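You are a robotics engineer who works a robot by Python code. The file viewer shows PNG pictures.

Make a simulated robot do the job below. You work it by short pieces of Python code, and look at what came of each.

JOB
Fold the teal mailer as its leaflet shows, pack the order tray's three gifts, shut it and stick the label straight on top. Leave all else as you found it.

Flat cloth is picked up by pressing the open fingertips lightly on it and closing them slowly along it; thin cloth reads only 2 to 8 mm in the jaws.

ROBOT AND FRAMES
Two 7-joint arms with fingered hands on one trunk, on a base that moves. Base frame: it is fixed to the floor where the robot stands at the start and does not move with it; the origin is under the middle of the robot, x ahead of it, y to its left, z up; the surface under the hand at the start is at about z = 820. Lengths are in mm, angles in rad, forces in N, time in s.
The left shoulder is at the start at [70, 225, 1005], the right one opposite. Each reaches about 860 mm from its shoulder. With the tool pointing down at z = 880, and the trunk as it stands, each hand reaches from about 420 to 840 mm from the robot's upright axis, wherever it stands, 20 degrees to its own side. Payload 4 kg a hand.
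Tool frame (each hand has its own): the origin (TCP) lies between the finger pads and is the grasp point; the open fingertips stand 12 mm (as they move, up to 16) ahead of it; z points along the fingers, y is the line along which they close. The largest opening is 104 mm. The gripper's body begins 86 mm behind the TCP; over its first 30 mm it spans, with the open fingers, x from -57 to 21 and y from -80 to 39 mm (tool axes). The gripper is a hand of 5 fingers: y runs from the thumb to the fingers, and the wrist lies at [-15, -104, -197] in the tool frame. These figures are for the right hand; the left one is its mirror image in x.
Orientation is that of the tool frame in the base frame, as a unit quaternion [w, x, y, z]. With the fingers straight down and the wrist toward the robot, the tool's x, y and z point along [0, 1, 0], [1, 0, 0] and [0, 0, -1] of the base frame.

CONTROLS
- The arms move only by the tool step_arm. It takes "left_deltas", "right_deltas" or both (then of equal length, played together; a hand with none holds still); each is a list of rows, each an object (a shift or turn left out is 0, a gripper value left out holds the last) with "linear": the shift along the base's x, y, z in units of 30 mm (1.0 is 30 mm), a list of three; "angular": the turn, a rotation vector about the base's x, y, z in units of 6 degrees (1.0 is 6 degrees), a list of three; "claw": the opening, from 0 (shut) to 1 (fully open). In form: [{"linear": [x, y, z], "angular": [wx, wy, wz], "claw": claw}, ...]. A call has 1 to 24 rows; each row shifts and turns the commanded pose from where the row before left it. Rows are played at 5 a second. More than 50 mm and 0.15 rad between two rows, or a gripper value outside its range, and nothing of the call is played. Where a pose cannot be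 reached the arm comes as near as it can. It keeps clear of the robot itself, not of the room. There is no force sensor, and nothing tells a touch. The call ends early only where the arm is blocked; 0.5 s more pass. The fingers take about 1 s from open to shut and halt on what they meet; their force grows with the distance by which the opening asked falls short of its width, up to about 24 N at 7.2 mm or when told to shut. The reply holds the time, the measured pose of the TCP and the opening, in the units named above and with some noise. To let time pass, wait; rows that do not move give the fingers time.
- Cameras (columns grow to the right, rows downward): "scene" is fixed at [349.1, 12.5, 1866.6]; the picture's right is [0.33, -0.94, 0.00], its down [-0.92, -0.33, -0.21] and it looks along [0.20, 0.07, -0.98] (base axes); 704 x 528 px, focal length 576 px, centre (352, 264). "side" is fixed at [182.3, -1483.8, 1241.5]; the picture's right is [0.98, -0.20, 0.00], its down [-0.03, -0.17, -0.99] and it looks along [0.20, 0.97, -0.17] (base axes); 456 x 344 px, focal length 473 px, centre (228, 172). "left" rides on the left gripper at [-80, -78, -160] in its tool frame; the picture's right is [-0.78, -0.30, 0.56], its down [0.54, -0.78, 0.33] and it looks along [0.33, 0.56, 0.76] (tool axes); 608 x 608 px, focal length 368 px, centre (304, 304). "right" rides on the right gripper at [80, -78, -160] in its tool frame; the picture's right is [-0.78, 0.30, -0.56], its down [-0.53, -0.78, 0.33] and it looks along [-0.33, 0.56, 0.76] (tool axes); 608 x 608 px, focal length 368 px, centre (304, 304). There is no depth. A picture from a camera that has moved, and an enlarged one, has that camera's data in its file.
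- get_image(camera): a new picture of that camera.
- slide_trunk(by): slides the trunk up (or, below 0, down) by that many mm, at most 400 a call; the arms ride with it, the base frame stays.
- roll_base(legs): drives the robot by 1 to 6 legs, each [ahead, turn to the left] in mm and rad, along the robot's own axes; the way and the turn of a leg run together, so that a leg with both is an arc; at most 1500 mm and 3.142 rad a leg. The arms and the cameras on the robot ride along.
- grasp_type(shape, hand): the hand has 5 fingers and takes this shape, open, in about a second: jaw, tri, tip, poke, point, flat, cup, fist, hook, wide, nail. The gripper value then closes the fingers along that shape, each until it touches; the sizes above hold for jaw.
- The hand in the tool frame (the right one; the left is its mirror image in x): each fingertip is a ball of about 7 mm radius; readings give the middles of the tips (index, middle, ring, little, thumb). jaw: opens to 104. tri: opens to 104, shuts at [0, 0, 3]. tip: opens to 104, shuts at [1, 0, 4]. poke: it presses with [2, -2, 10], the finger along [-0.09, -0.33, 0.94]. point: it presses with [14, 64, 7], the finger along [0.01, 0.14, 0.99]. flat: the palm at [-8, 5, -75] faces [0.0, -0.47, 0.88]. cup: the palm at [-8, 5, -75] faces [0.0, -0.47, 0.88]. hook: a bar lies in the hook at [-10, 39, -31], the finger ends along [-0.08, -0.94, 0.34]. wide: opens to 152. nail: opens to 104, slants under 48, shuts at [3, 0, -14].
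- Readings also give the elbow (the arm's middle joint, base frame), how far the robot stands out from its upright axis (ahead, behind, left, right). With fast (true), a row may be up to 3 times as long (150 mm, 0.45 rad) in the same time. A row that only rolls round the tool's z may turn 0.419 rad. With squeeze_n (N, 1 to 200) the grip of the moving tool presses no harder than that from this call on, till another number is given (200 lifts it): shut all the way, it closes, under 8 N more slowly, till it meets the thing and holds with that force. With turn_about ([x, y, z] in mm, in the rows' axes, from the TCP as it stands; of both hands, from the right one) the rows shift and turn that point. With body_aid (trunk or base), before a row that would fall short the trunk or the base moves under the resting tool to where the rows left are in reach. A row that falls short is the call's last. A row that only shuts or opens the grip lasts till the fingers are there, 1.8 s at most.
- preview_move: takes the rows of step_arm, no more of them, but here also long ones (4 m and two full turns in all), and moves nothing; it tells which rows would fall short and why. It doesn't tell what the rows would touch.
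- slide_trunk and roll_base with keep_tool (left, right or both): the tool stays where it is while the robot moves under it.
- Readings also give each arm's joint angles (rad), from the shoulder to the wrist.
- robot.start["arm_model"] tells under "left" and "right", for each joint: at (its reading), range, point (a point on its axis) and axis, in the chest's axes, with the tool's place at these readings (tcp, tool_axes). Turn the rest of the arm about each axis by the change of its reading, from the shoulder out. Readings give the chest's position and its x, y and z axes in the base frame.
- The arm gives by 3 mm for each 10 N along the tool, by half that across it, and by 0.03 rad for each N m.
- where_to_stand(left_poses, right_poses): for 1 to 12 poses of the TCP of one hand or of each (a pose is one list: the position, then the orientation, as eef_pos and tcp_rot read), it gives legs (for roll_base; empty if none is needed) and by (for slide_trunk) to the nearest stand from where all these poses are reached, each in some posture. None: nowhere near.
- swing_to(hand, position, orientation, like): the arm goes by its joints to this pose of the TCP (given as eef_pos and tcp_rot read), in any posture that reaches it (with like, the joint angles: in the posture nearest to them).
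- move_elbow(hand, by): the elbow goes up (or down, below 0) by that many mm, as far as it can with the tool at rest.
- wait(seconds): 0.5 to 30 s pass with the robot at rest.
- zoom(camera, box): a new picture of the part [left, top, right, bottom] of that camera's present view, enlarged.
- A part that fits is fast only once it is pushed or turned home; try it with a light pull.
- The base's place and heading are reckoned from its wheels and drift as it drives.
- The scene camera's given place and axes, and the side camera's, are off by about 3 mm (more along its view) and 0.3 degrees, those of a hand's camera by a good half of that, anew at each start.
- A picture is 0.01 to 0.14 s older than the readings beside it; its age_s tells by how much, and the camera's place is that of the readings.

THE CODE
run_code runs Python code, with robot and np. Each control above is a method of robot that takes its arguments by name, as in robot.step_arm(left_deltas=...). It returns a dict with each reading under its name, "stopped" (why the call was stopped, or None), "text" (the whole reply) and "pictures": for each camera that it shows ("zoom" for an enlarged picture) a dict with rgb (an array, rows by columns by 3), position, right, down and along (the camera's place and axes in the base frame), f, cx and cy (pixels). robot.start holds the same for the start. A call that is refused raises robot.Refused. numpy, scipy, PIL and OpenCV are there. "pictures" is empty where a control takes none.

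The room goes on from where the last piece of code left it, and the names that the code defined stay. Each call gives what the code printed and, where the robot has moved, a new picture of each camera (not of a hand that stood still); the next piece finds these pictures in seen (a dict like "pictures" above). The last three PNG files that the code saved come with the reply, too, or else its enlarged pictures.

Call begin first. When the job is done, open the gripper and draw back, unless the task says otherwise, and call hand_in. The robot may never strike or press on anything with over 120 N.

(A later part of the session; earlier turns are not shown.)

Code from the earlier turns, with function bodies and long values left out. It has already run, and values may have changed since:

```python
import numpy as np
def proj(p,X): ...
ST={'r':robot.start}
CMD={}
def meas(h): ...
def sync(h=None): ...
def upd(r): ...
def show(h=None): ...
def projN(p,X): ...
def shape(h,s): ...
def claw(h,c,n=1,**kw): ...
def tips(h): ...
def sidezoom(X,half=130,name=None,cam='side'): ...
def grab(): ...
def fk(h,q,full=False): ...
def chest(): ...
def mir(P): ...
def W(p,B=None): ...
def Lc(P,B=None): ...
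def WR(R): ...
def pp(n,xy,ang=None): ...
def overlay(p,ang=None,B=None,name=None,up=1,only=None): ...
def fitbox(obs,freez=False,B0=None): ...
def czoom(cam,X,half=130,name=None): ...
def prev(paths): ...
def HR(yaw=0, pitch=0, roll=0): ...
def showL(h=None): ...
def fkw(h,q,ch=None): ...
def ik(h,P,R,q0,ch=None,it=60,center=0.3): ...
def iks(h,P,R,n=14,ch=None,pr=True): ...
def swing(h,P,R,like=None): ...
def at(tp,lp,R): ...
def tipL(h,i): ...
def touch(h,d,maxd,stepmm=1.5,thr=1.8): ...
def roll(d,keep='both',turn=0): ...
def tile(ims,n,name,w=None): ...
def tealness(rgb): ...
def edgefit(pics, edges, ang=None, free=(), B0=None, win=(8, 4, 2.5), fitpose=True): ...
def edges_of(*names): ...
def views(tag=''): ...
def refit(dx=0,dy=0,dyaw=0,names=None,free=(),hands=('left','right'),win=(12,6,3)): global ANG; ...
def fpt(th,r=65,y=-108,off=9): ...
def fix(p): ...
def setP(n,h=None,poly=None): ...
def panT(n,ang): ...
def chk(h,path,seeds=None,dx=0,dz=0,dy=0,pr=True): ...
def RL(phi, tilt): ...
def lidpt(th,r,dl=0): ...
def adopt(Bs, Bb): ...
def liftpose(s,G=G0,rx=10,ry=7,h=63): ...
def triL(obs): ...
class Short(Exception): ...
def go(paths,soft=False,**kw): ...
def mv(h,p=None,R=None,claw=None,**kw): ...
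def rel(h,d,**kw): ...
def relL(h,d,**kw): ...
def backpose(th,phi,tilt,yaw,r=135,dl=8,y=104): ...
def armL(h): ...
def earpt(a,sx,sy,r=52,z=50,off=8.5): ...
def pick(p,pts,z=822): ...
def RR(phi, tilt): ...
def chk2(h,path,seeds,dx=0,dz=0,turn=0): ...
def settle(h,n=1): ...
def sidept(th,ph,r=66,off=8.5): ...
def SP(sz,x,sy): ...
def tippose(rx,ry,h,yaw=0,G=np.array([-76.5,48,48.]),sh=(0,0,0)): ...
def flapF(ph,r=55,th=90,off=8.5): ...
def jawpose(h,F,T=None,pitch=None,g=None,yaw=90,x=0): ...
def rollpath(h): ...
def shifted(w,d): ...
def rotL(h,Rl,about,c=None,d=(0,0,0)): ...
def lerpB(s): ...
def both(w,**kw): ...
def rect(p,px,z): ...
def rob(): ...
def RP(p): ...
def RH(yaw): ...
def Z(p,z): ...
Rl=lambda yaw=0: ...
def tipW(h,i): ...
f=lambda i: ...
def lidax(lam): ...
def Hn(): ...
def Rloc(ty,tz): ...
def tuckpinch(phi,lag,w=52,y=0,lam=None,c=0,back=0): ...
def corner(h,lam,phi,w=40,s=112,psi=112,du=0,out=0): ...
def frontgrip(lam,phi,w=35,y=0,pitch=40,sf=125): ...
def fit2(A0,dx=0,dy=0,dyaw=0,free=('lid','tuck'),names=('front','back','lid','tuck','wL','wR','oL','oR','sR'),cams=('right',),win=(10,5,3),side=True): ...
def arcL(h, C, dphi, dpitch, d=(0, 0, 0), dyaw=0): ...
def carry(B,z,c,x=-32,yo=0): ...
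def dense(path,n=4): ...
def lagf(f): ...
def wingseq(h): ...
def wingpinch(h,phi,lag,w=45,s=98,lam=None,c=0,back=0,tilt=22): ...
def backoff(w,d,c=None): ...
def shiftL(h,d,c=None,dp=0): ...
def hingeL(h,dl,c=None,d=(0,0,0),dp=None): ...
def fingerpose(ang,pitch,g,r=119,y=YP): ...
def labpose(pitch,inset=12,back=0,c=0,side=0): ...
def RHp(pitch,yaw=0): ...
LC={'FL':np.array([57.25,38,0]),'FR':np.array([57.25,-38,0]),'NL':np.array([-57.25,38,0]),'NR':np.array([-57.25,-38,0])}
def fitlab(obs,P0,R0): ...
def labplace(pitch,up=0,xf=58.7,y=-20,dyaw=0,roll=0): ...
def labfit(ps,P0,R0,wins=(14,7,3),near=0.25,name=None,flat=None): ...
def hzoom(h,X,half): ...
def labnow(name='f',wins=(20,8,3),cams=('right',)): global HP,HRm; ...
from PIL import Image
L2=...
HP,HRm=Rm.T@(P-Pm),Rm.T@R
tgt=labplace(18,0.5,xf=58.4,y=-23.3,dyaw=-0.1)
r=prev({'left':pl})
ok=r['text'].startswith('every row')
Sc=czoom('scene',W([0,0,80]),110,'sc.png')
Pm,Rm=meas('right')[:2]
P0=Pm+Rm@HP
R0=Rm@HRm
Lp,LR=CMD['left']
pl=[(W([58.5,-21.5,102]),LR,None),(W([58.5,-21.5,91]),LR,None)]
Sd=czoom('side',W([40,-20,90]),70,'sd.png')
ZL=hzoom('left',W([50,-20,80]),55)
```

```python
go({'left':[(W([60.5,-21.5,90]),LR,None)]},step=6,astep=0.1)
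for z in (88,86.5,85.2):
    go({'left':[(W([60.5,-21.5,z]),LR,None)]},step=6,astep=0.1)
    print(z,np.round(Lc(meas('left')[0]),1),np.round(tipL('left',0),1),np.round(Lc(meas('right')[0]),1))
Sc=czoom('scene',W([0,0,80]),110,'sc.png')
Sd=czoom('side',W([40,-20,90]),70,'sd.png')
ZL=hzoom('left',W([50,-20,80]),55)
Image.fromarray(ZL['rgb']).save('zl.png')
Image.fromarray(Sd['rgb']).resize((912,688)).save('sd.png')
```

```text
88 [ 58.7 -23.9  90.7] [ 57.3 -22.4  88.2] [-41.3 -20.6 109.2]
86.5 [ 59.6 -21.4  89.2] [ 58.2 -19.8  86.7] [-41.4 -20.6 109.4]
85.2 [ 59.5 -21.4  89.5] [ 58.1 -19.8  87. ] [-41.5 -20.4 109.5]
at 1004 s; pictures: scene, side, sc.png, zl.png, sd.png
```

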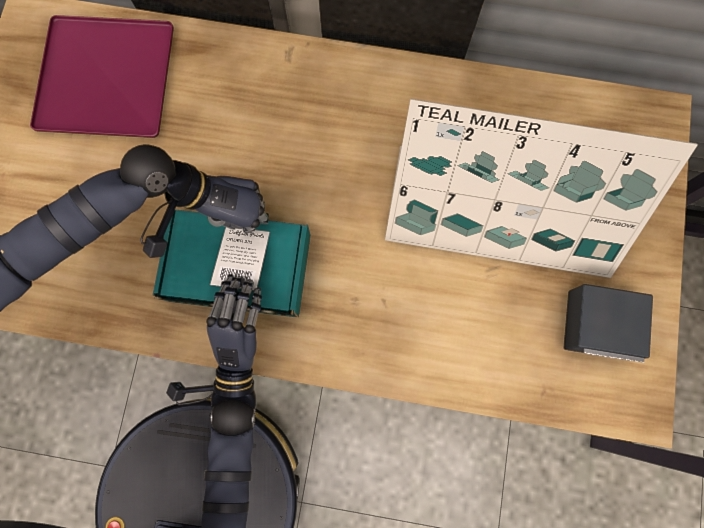

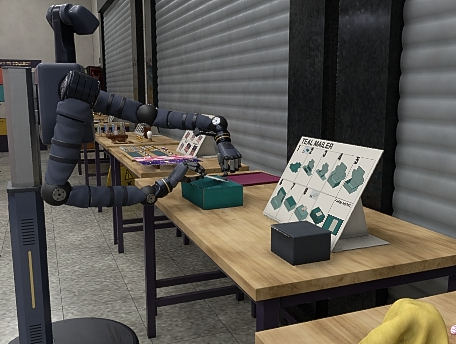

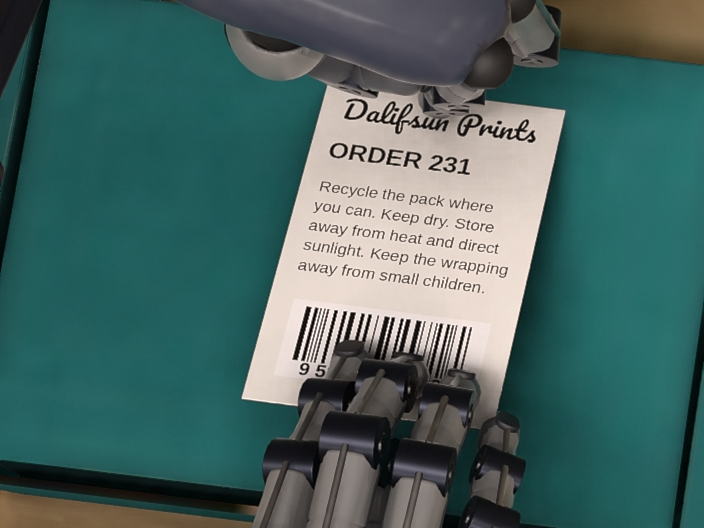

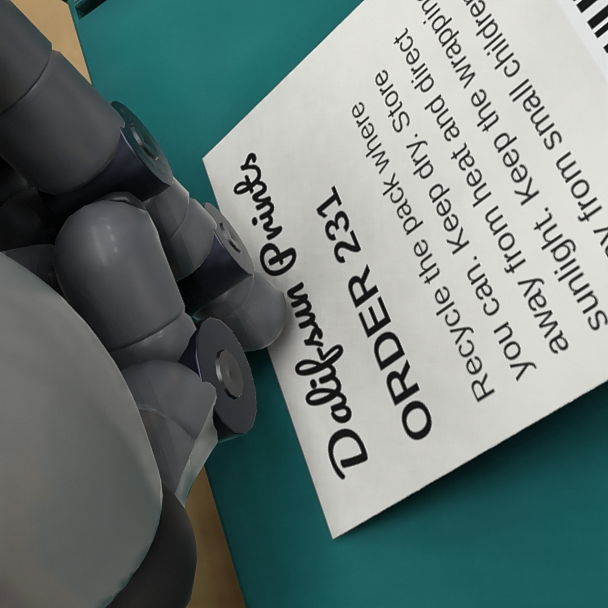

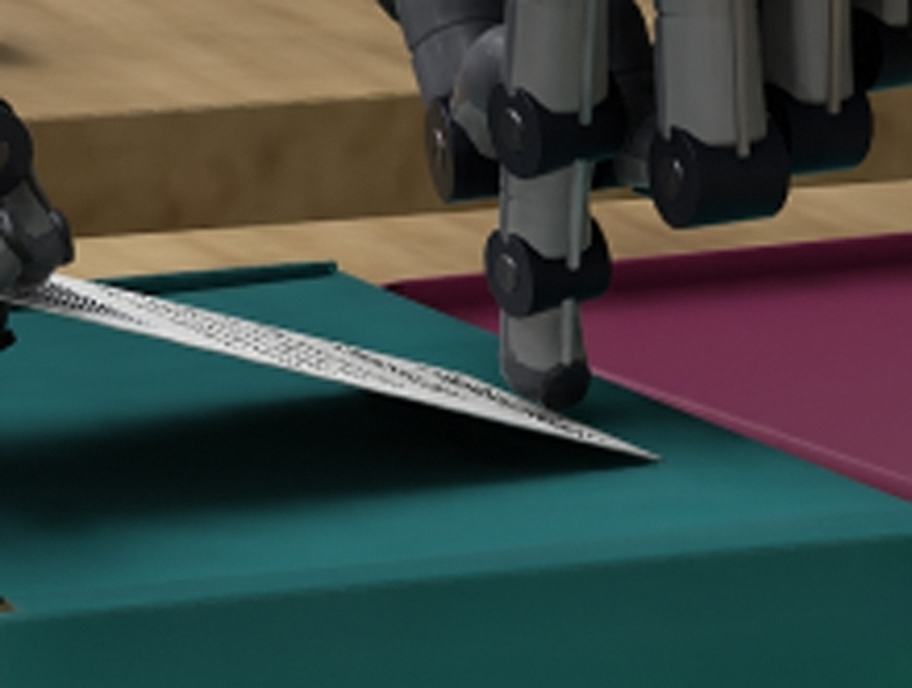

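```python
go({'left':[(W([60.5,-21.5,86.2]),LR,None)]},step=6,astep=0.1)
Rp,RR=CMD['right']
l0=Lc(Rp)
path=[(W(l0+np.array([0,0,1.6*i])),RR,0.05*i) for i in range(1,5)]
go({'right':path},step=10,astep=0.1)
robot.wait(seconds=0.5)
show()
print([np.round(tipL('right',i),1).tolist() for i in range(5)])
Sc=czoom('scene',W([0,0,80]),110,'sc.png')
Sd=czoom('side',W([-20,-20,90]),110,'sd.png')
Image.fromarray(Sd['rgb']).resize((912,688)).save('sd.png')
```

```text
left pos [548.  277.5 912.5] err [-2.5 -0.8  4.3] roterr(deg) [-0.2 -0.1  0. ] grip 0.2 poke t 1005.9
right pos [453.  256.3 937.3] err [ 1.6  2.4 -1.4] roterr(deg) [-0.1 -0.1 -0.2] grip 23.5 jaw t 1005.9
[[-31.8, -13.3, 131.4], [-31.1, -29.0, 131.9], [-35.1, -46.7, 134.5], [-46.6, -60.3, 140.2], [-42.8, -24.1, 91.7]]
at 1007 s; pictures: scene, right, side, sc.png, sd.png
```

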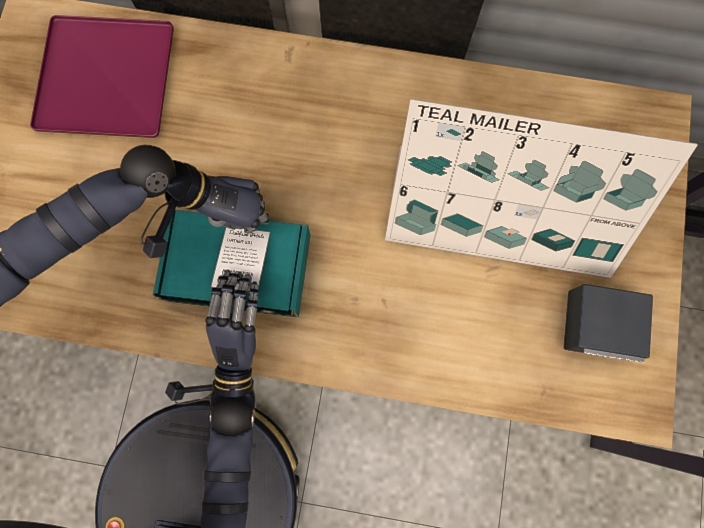

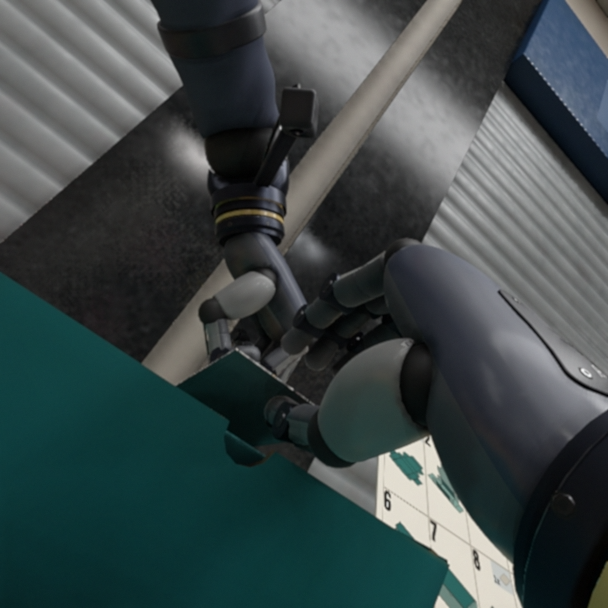

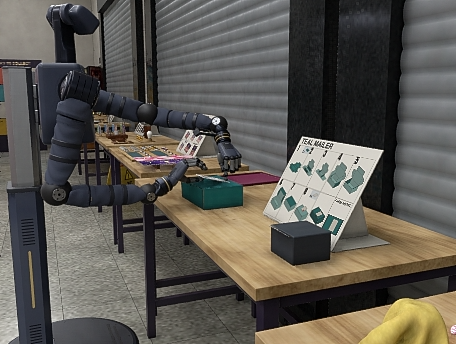

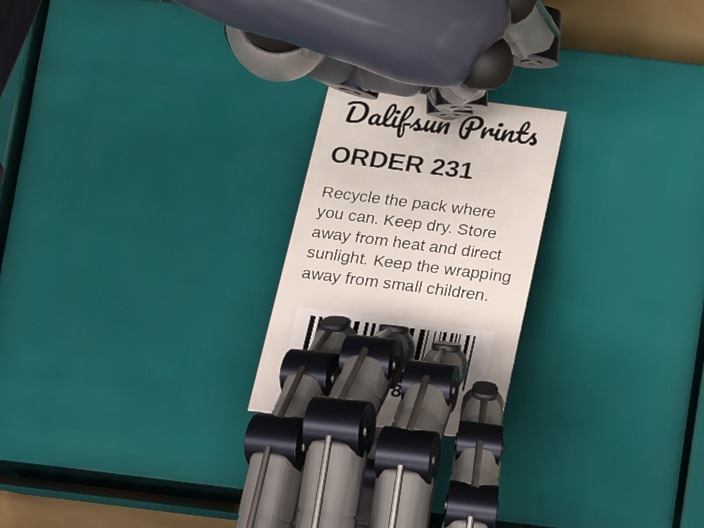

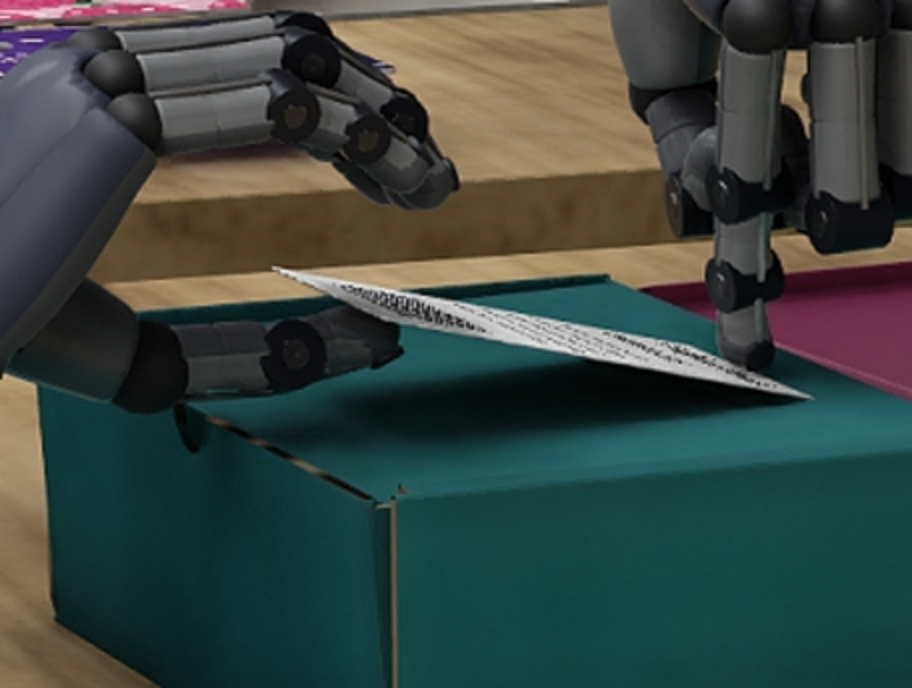

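```python
Sd=czoom('side',W([50,-20,85]),40,'sd.png')
Image.fromarray(Sd['rgb']).resize((912,688)).save('sd.png')
ZL=hzoom('left',W([55,-20,80]),30)
Image.fromarray(ZL['rgb']).save('zl.png')
print(ST['r']['text'][:1500])
```

```text
time_s: 1005.9
left_eef_pos: [548.0, 277.5, 912.5]
left_tcp_rot: [0.002, 0.993, 0.116, -0.001]
left_grip_width: 0.2
left_shape: poke
left_fingertips: [[-2.2, 2.2, 4.3], [9.0, -3.8, -47.3], [25.2, -7.7, -55.3], [36.9, -8.4, -62.5], [-6.1, -3.0, -41.2]]
left_joint angles: [1.244, -0.162, -1.319, 0.625, -1.487, 1.051, 2.197]
left_elbow: [271.0, 531.1, 1144.6]
right_eef_pos: [453.0, 256.3, 937.3]
right_tcp_rot: [0.416, 0.46, 0.632, 0.465]
right_grip_width: 23.5
right_shape: jaw
right_fingertips: [[6.0, 18.1, 3.8], [-9.7, 17.2, 4.6], [-27.6, 17.1, 0.4], [-41.6, 18.7, -11.9], [-0.8, -23.9, 2.0]]
right_joint angles: [-0.339, -0.024, -0.12, 1.826, 0.017, 0.501, -0.194]
right_elbow: [-43.7, 87.9, 924.5]
right joints allow a turn about the tool's z of: [0.175, -4.538]
trunk travel left (down, up): [-739.0, 201.0]
robot x, y, heading: [-69.8, 302.0, 0.211]
stands out: [665.0, 270.0, 308.0, 308.0]
chest position: [-68.5, 302.0, 1243.8]
chest axes: [[0.9778, 0.2094, 0.0005], [-0.2094, 0.9778, -0.0004], [-0.0006, 0.0003, 1.0]]
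at 1007 s; pictures: sd.png, zl.png
```

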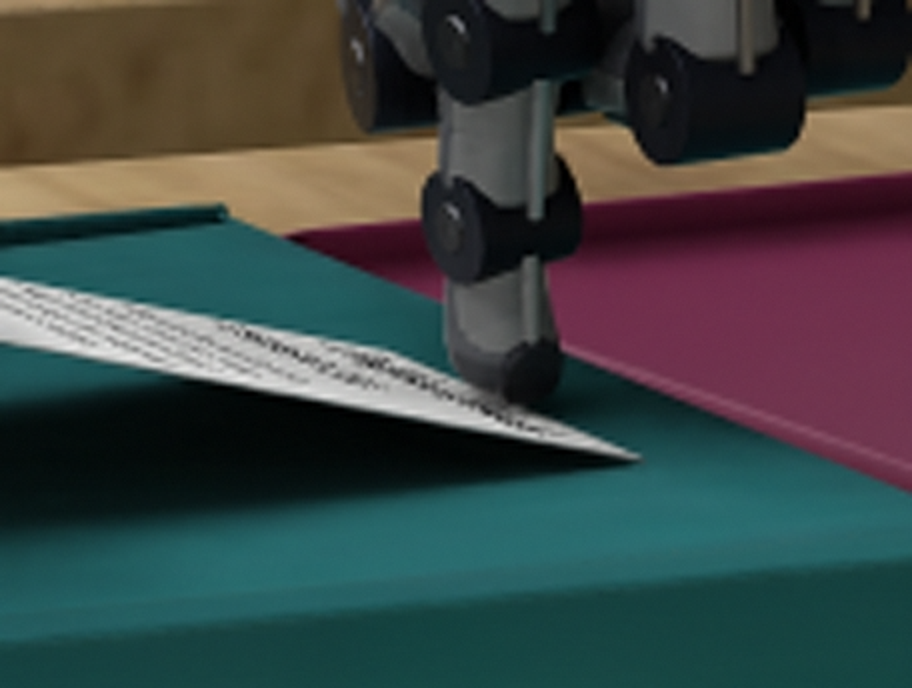

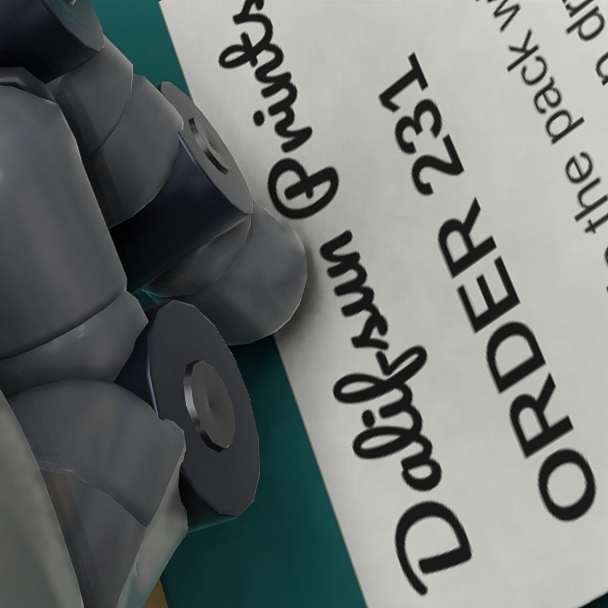

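```python
l1=Lc(CMD['right'][0])
go({'right':[(W(l1+np.array([-28,0,0])),RR,None)]},step=3.5,astep=0.1)
go({'right':[(W(l1+np.array([-60,0,8])),RR,None)]},step=10,astep=0.1)
show()
print(np.round(tipL('left',0),1))
Sc=czoom('scene',W([0,0,80]),110,'sc.png')
Sd=czoom('side',W([0,-20,80]),110,'sd.png')
Image.fromarray(Sd['rgb']).resize((912,688)).save('sd.png')
ZL=hzoom('left',W([0,-20,76]),90)
Image.fromarray(ZL['rgb']).save('zl.png')
```

```text
left pos [548.6 276.2 911.5] err [-1.9 -2.1  3.3] roterr(deg) [-0.3 -0.2  0. ] grip 0.2 poke t 1010.0
right pos [391.9 242.2 945.6] err [-1.   1.8 -1.1] roterr(deg) [-0.1 -0.2 -0. ] grip 20.1 jaw t 1010.0
[ 56.2 -24.5  85.4]
at 1010 s; pictures: scene, right, side, sc.png, sd.png, zl.png
```

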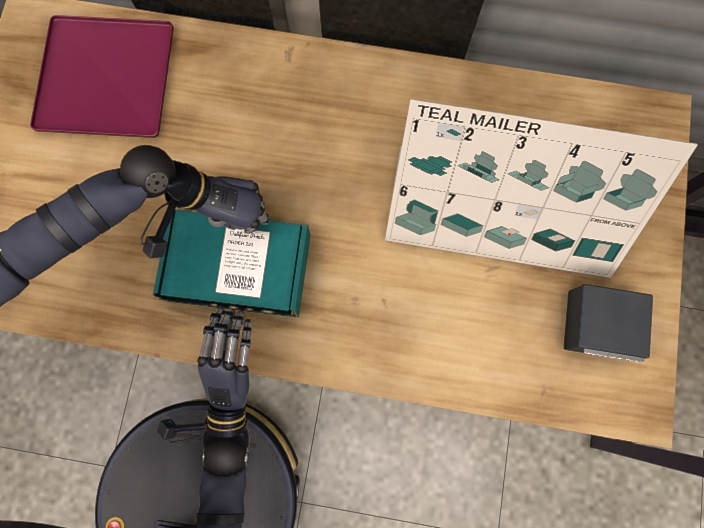

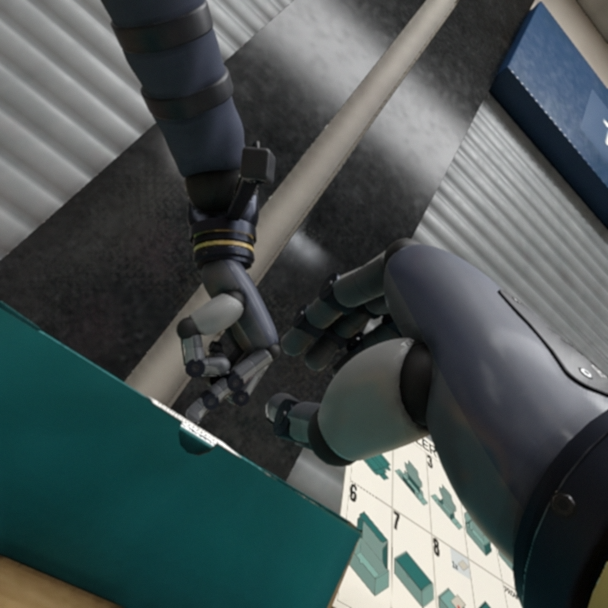

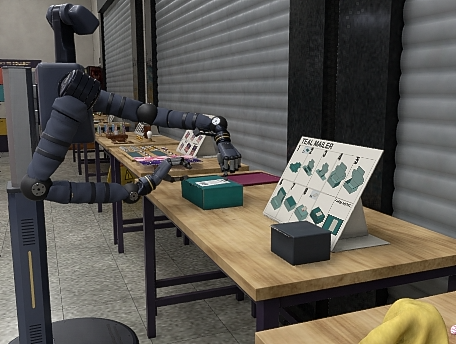

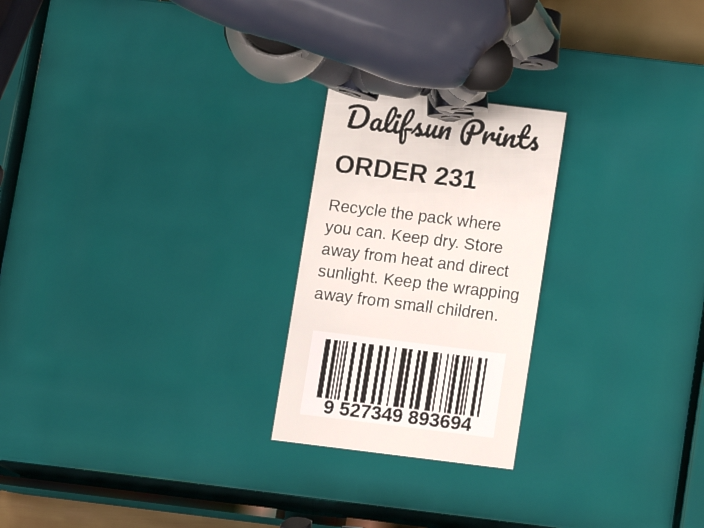

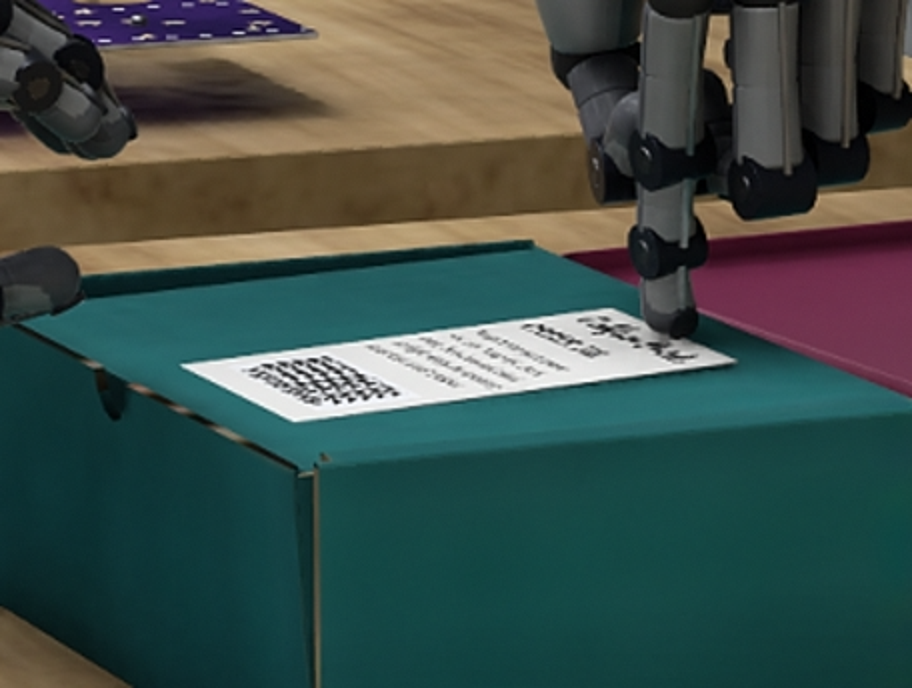

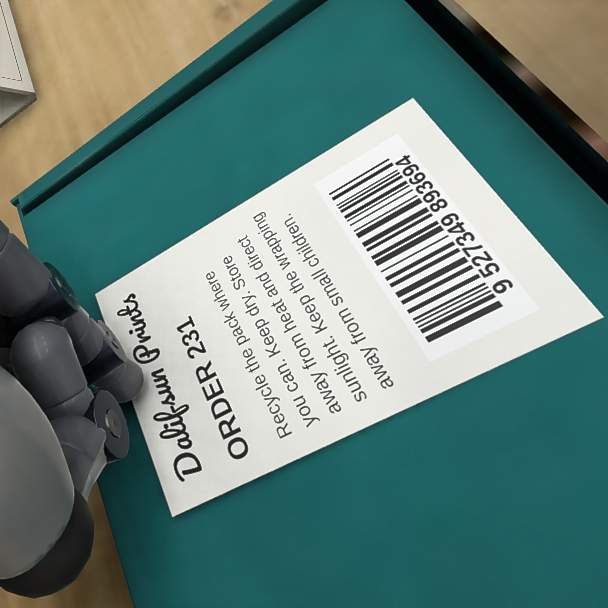

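```python
for nm,uv,z in (('FR',(567,112),77),('NR',(513,469),74.5),('NL',(272,439),74.5),('left',(327,90),77)):
    print(nm,L2(Sc,uv,z))
go({'left':[(W([59,-22,105]),LR,None)]},step=6,astep=0.1)
go({'left':[(W([20,-21,112]),LR,None)]},step=20,astep=0.1)
show(); print(np.round(tipL('left',0),1))
Sd=czoom('side',W([0,-20,80]),70,'sd.png')
Image.fromarray(Sd['rgb']).resize((912,688)).save('sd.png')
ZR=hzoom('right',W([0,-20,76]),70)
Image.fromarray(ZR['rgb']).save('zr.png')
```

```text
FR [ 57.6 -58.7  77. ]
NR [-57.  -59.2  74.5]
NL [-57.   16.6  74.5]
left [55.3 18.  77. ]
left pos [509.7 269.  934.5] err [-1.3 -0.6  0.5] roterr(deg) [-0.1 -0.4  0.1] grip 0.2 poke t 1012.2
right pos [392.1 242.  945.5] err [-0.8  1.6 -1.2] roterr(deg) [-0.1 -0.1 -0.2] grip 20.1 jaw t 1012.2
[ 15.1 -21.8 108.8]
at 1012 s; pictures: scene, left, side, sd.png, zr.png
```

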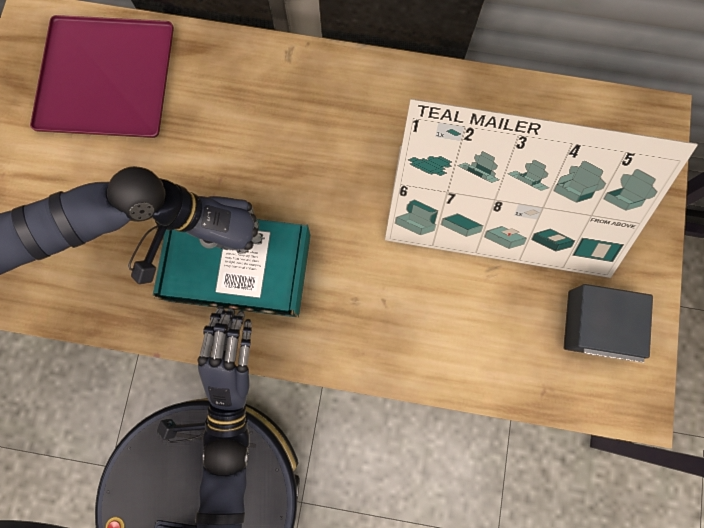

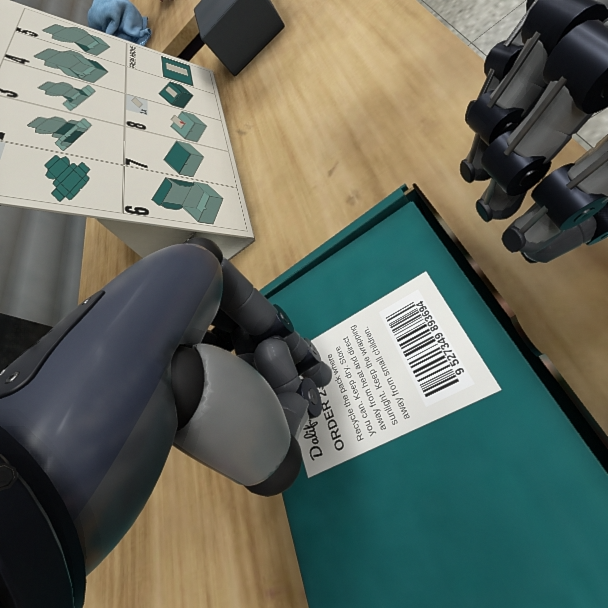

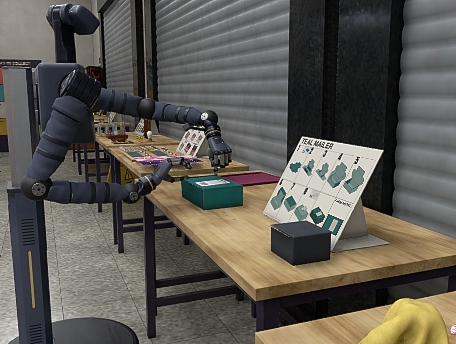

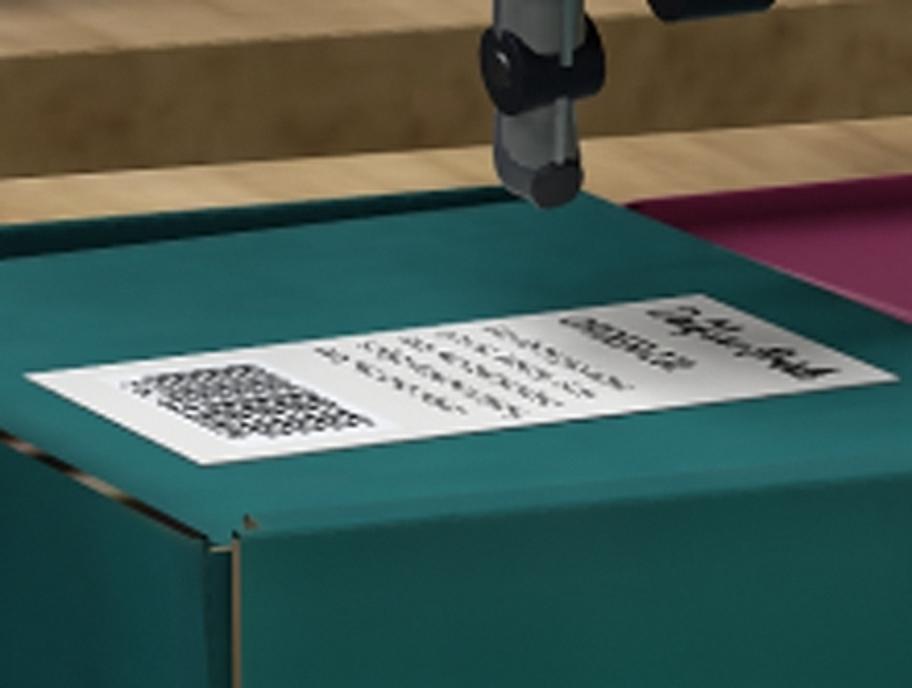

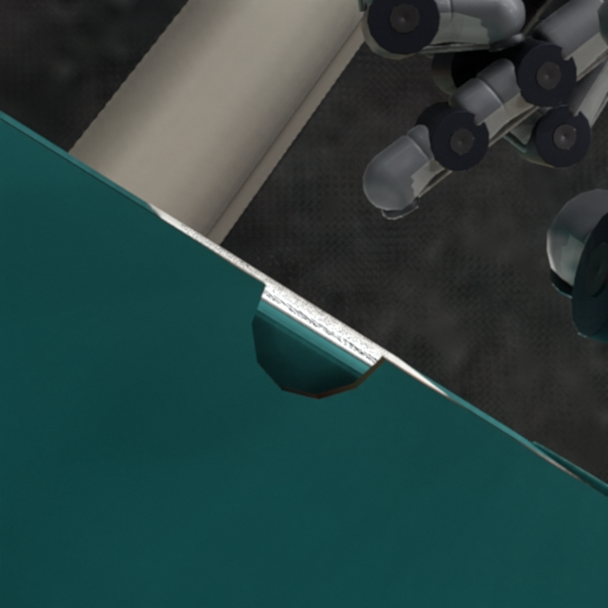

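```python
l1=Lc(CMD['right'][0])
pr={'right':[(W(l1+np.array([-20,-90,60])),RR,None)]}
r=prev(pr); print(r['text'][:100])
if r['text'].startswith('every row'): go(pr,step=25,astep=0.1)
def press(x,y,z,yaw=-90,hold=1.0,zup=106):
    Rr=HR(yaw)
    pl={'left':[(W([x,y,zup]),Rr,None),(W([x,y,z]),Rr,None)]}
    r=prev(pl)
    if not r['text'].startswith('every row'):
        print(r['text'][:400]); return False
    go({'left':[(W([x,y,zup]),Rr,None)]},step=20,astep=0.08)
    print('hover',np.round(Lc(meas('left')[0]),1),np.round(tipL('left',0),1))
    go({'left':[(W([x,y,z+8]),Rr,None)]},step=8,astep=0.08)
    go({'left':[(W([x,y,z]),Rr,None)]},step=2.7,astep=0.08)
    robot.wait(seconds=hold)
    print('press',[x,y,z],np.round(Lc(meas('left')[0]),1),np.round(tipL('left',0),1))
    return True
press(4,-21,85)
Sd=czoom('side',W([0,-20,80]),110,'sd.png')
Image.fromarray(Sd['rgb']).resize((912,688)).save('sd.png')
```

```text
every row is in reach
right fingertips at the last pose, as now bent (base frame): [[400.0, 159.0, 1021.0], [404.0, 143.0, 1022.0], [405.0, 125.0, 1026.0], [397.0, 109.0, 1032.0], [394.0, 147.0, 986.0]]
every row is in reach
right fingertips at the last pose, as now bent (base frame): [[400.0, 159.0, 1
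every row is in reach
left fingertips at the last pose, as now bent (base frame): [[491.0, 265.0, 904.0], [502.0, 272.0, 954.0], [517.0, 278.0, 962.0], [528.0, 282.0, 969.0], [487.0, 267.0, 948.0]]
hover [  3.3 -22.6 106.6] [ -0.1 -23.  102.9]
press [4, -21, 85] [  3.4 -23.   86.1] [  0.7 -21.8  82.8]
at 1017 s; pictures: scene, right, left, side, sd.png
```

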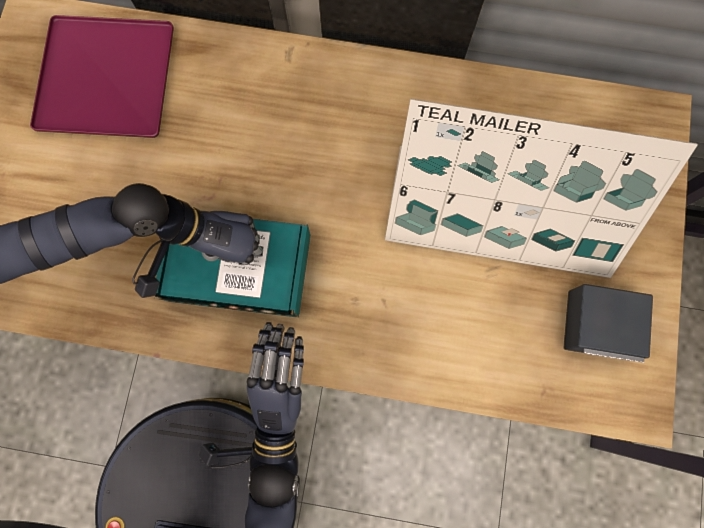

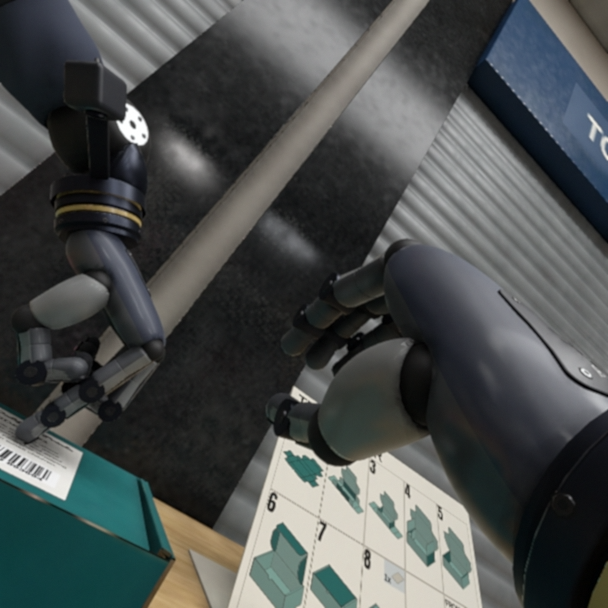

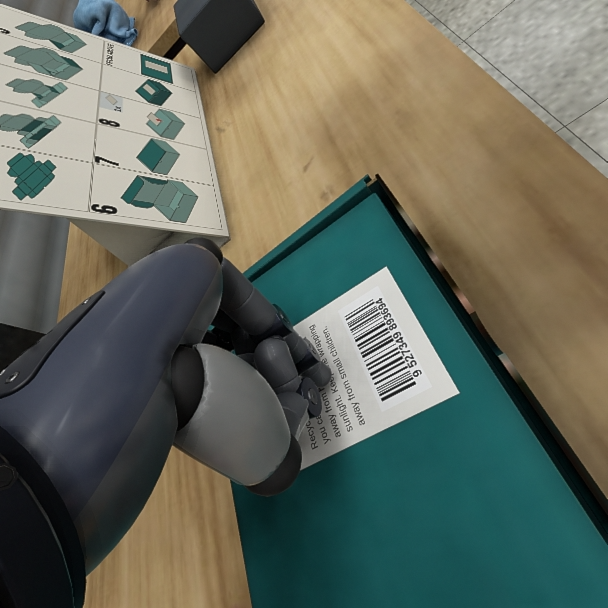

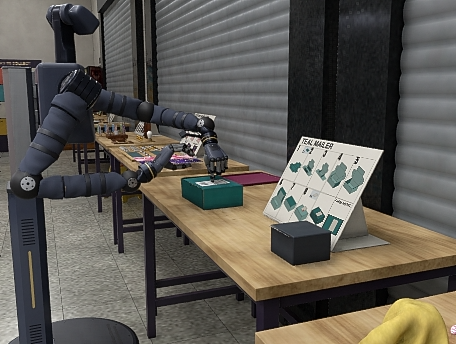

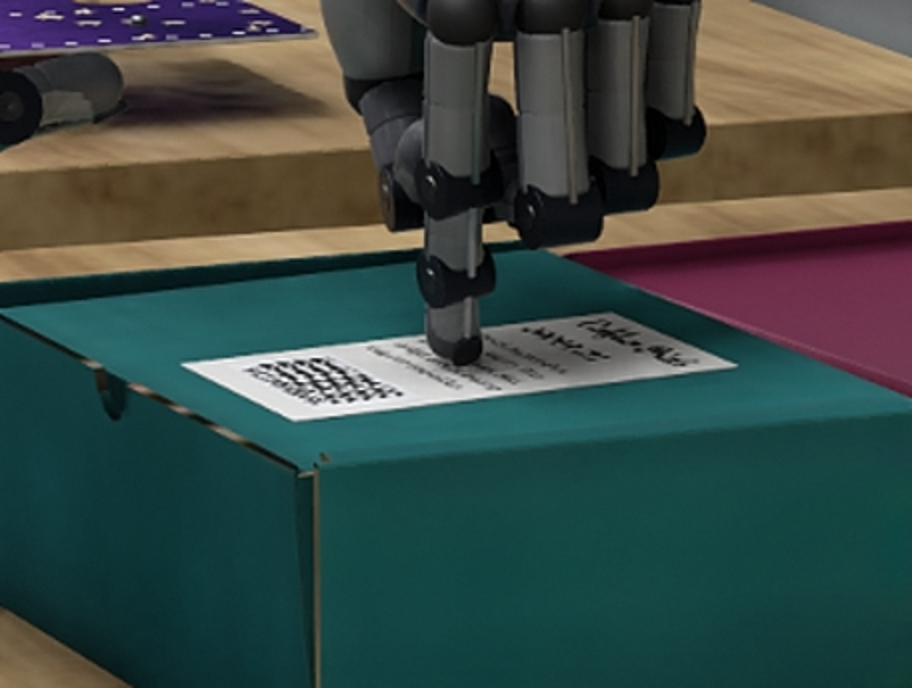

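```python
go({'left':[(W([4,-21,82]),HR(-90),None)]},step=1.5,astep=0.08)
r=robot.wait(seconds=1.5)
try: upd(r)
except Exception as e: print(e)
print('centre',np.round(Lc(meas('left')[0]),1),np.round(tipL('left',0),1))
Sd=czoom('side',W([0,-20,80]),110,'sd.png')
Image.fromarray(Sd['rgb']).resize((912,688)).save('sd.png')
go({'left':[(W([4,-21,104]),HR(-90),None)]},step=6,astep=0.08)
for x,y,yaw in ((46,6,-90),(46,-45,-90),(-39,-45,-97),(-39,6,-97)):
    r=prev({'left':[(W([x,y,104]),HR(yaw),None),(W([x,y,80]),HR(yaw),None)]})
    print(x,y,r['text'][:200].split('\n')[0])
```

```text
centre [  2.  -21.6  87.2] [ -0.1 -21.3  84.2]
every row is in reach
left fingertips at the last pose, as now bent (base frame): [[527.0, 302.0, 900.0], [537.0, 307.0, 949.0], [552.0, 314.0, 957.0], [563.0, 318.0, 964.0], [522.0, 303.0, 943.0]]
46 6 every row is in reach
every row is in reach
left fingertips at the last pose, as now bent (base frame): [[538.0, 252.0, 900.0], [548.0, 258.0, 949.0], [563.0, 264.0, 957.0], [574.0, 268.0, 964.0], [534.0, 253.0, 943.0]]
46 -45 every row is in reach
every row is in reach
left fingertips at the last pose, as now bent (base frame): [[455.0, 233.0, 900.0], [466.0, 238.0, 949.0], [482.0, 242.0, 957.0], [493.0, 244.0, 964.0], [451.0, 235.0, 943.0]]
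-39 -45 every row is in reach
every row is in reach
left fingertips at the last pose, as now bent (base frame): [[444.0, 283.0, 900.0], [454.0, 287.0, 949.0], [470.0, 292.0, 957.0], [482.0, 294.0, 964.0], [440.0, 285.0, 943.0]]
-39 6 every row is in reach
at 1020 s; pictures: scene, left, side, sd.png
```

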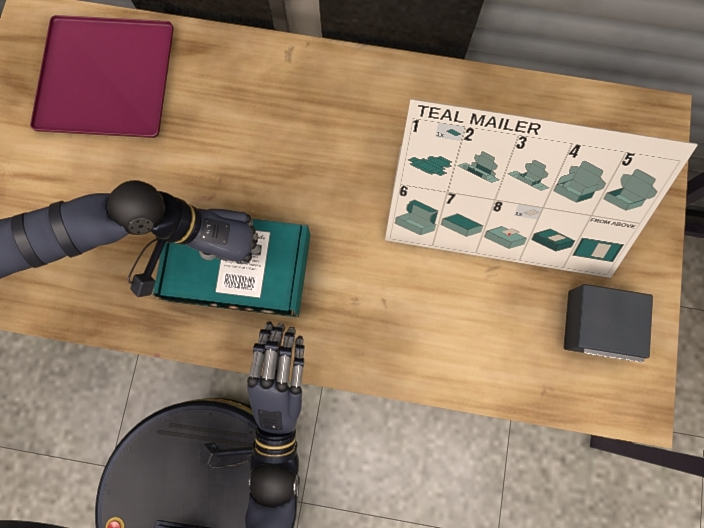

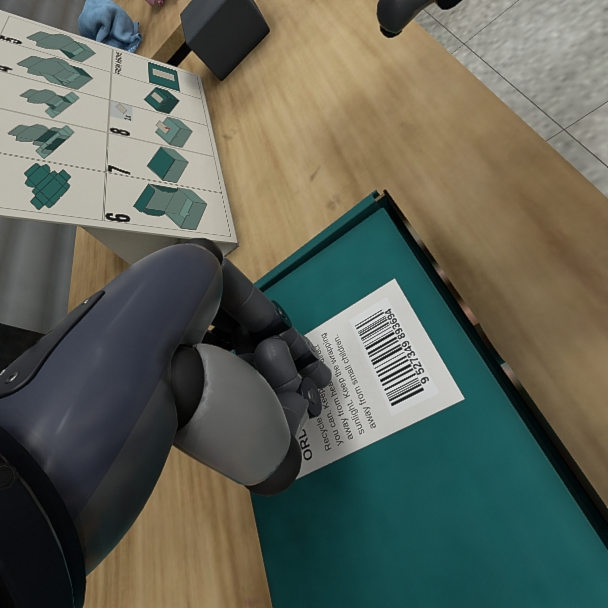

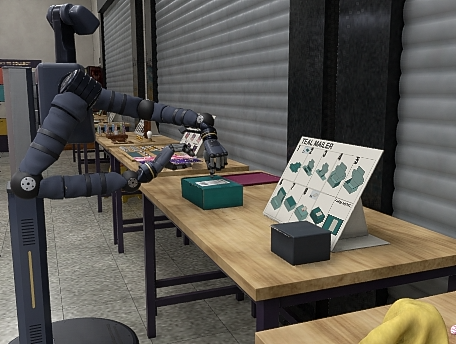

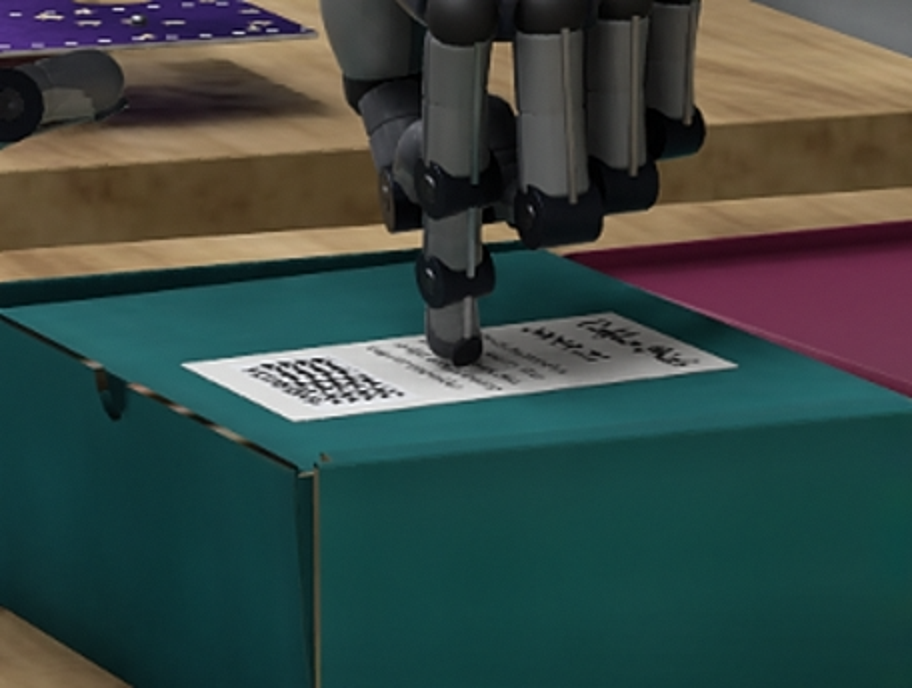

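```python
for x,y,z,yaw in ((47,6,84.5,-90),(47,-45,84.5,-90),(-39,-45,82,-97),(-39,6,82,-97)):
    if not press(x,y,z,yaw,hold=1.0,zup=104): break
    go({'left':[(W([x,y,104]),HR(yaw),None)]},step=8,astep=0.08)
show()
Sd=czoom('side',W([0,-20,80]),110,'sd.png')
Image.fromarray(Sd['rgb']).resize((912,688)).save('sd.png')
```

```text
every row is in reach
left fingertips at the last pose, as now bent (base frame): [[528.0, 302.0, 905.0], [538.0, 308.0, 954.0], [553.0, 314.0, 962.0], [564.0, 318.0, 969.0], [523.0, 303.0, 948.0]]
hover [ 47.4   7.3 104.5] [ 44.9   6.8 102.1]
press [47, 6, 84.5] [45.5  4.6 87.8] [42.9  5.5 84.4]
every row is in reach
left fingertips at the last pose, as now bent (base frame): [[540.0, 251.0, 904.0], [549.0, 258.0, 954.0], [564.0, 264.0, 962.0], [575.0, 268.0, 969.0], [535.0, 254.0, 947.0]]
hover [ 45.  -42.1 101.9] [ 43.  -42.   98.9]
press [47, -45, 84.5] [ 45.7 -45.4  86.9] [ 41.7 -45.4  84.4]
every row is in reach
left fingertips at the last pose, as now bent (base frame): [[455.0, 233.0, 901.0], [466.0, 237.0, 951.0], [481.0, 242.0, 959.0], [493.0, 244.0, 966.0], [451.0, 235.0, 945.0]]
hover [-40.3 -45.4 102.9] [-43.7 -44.2 101.4]
press [-39, -45, 82] [-39.7 -45.9  85.1] [-42.1 -43.4  83.5]
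every row is in reach
left fingertips at the last pose, as now bent (base frame): [[444.0, 281.0, 901.0], [454.0, 287.0, 951.0], [470.0, 292.0, 959.0], [481.0, 294.0, 966.0], [439.0, 285.0, 945.0]]
hover [-42.7   4.3 102. ] [-44.4   5.   99.7]
press [-39, 6, 82] [-41.2   4.9  85.5] [-43.1   6.7  82.3]
left pos [445.8 282.  925.4] err [-1.6 -0.6 -0.6] roterr(deg) [ 0.  -0.5 -0.4] grip 0.2 poke t 1040.1
right pos [ 394.3  150.8 1005.8] err [ 0.6  2.6 -0.9] roterr(deg) [ 0.  0. -0.] grip 20.1 jaw t 1040.1
at 1040 s; pictures: scene, left, side, sd.png
```

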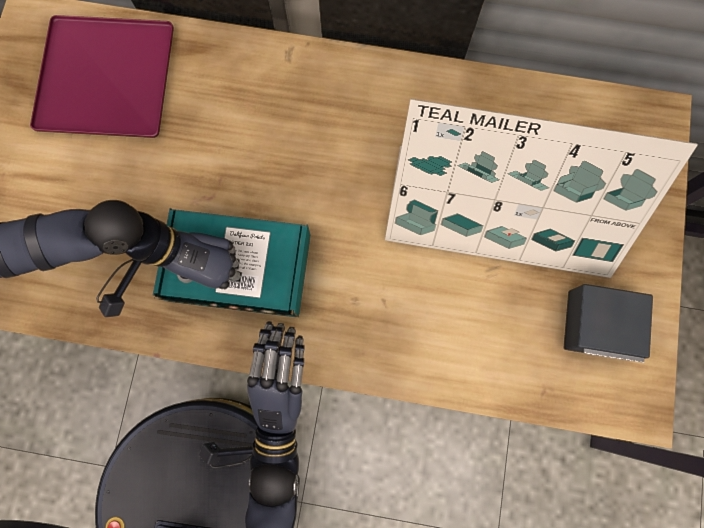

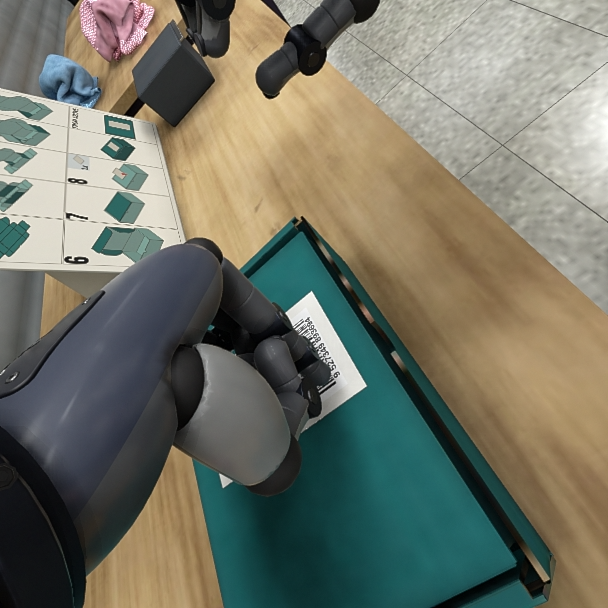

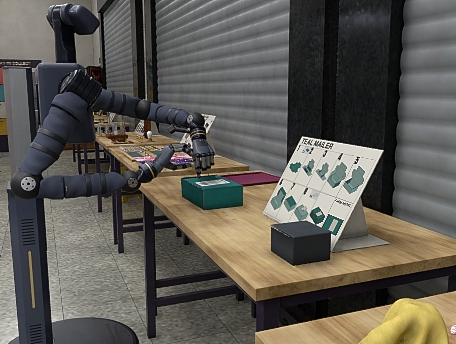

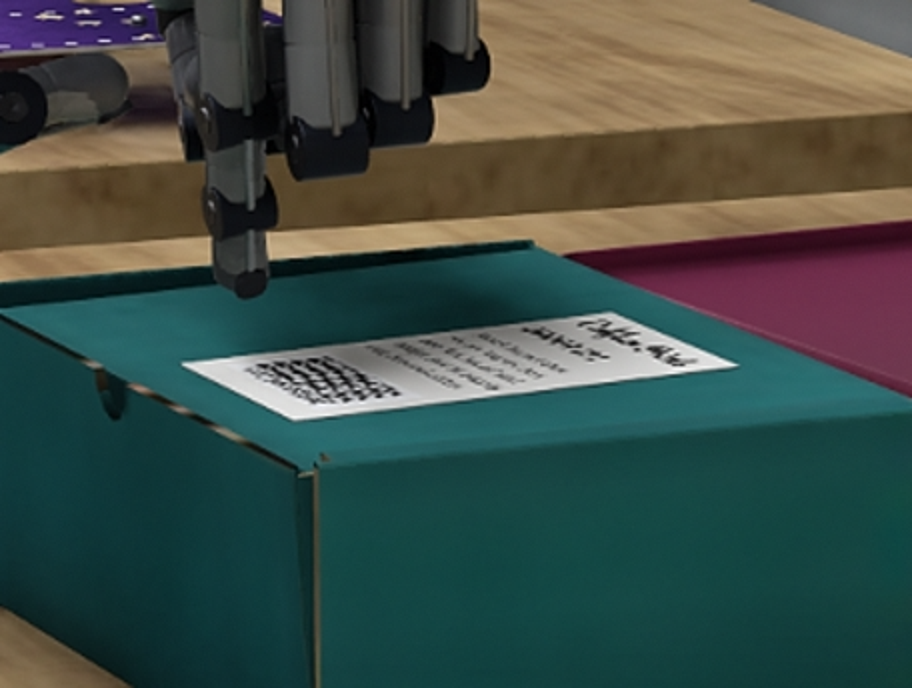

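```python
go({'left':[(W([4,-21,104]),HR(-92),None)]},step=20,astep=0.08)
A=czoom('side',W([0,-20,80]),110,'a.png')
A2=czoom('scene',W([0,-20,76]),120,'a2.png')
press(4,-21,85,-92,hold=0.5,zup=104)
go({'left':[(W([-3,-21,85]),HR(-92),None)]},step=1.5,astep=0.08)
print('rubbed',np.round(Lc(meas('left')[0]),1),np.round(tipL('left',0),1))
go({'left':[(W([-3,-21,104]),HR(-92),None)]},step=8,astep=0.08)
go({'left':[(W([4,-21,104]),HR(-92),None)]},step=8,astep=0.08)
B=czoom('side',W([0,-20,80]),110,'b.png')
B2=czoom('scene',W([0,-20,76]),120,'b2.png')
Image.fromarray(np.vstack([A['rgb'],B['rgb']])).resize((912,1376)).save('ab.png')
Image.fromarray(np.hstack([A2['rgb'],B2['rgb']])).save('ab2.png')
d=np.abs(A2['rgb'].astype(int)-B2['rgb'].astype(int)).clip(0,85)*3
Image.fromarray(d.astype(np.uint8)).save('d.png')
```

```text
every row is in reach
left fingertips at the last pose, as now bent (base frame): [[492.0, 264.0, 903.0], [502.0, 271.0, 953.0], [517.0, 277.0, 961.0], [528.0, 281.0, 969.0], [487.0, 268.0, 947.0]]
hover [  1.2 -22.  102.8] [ -0.8 -23.5  99.4]
press [4, -21, 85] [  2.9 -19.8  85.1] [  0.5 -19.4  81.7]
rubbed [ -5.  -20.7  86.6] [ -7.4 -20.3  83.2]
at 1047 s; pictures: scene, left, side, ab.png, ab2.png, d.png
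```

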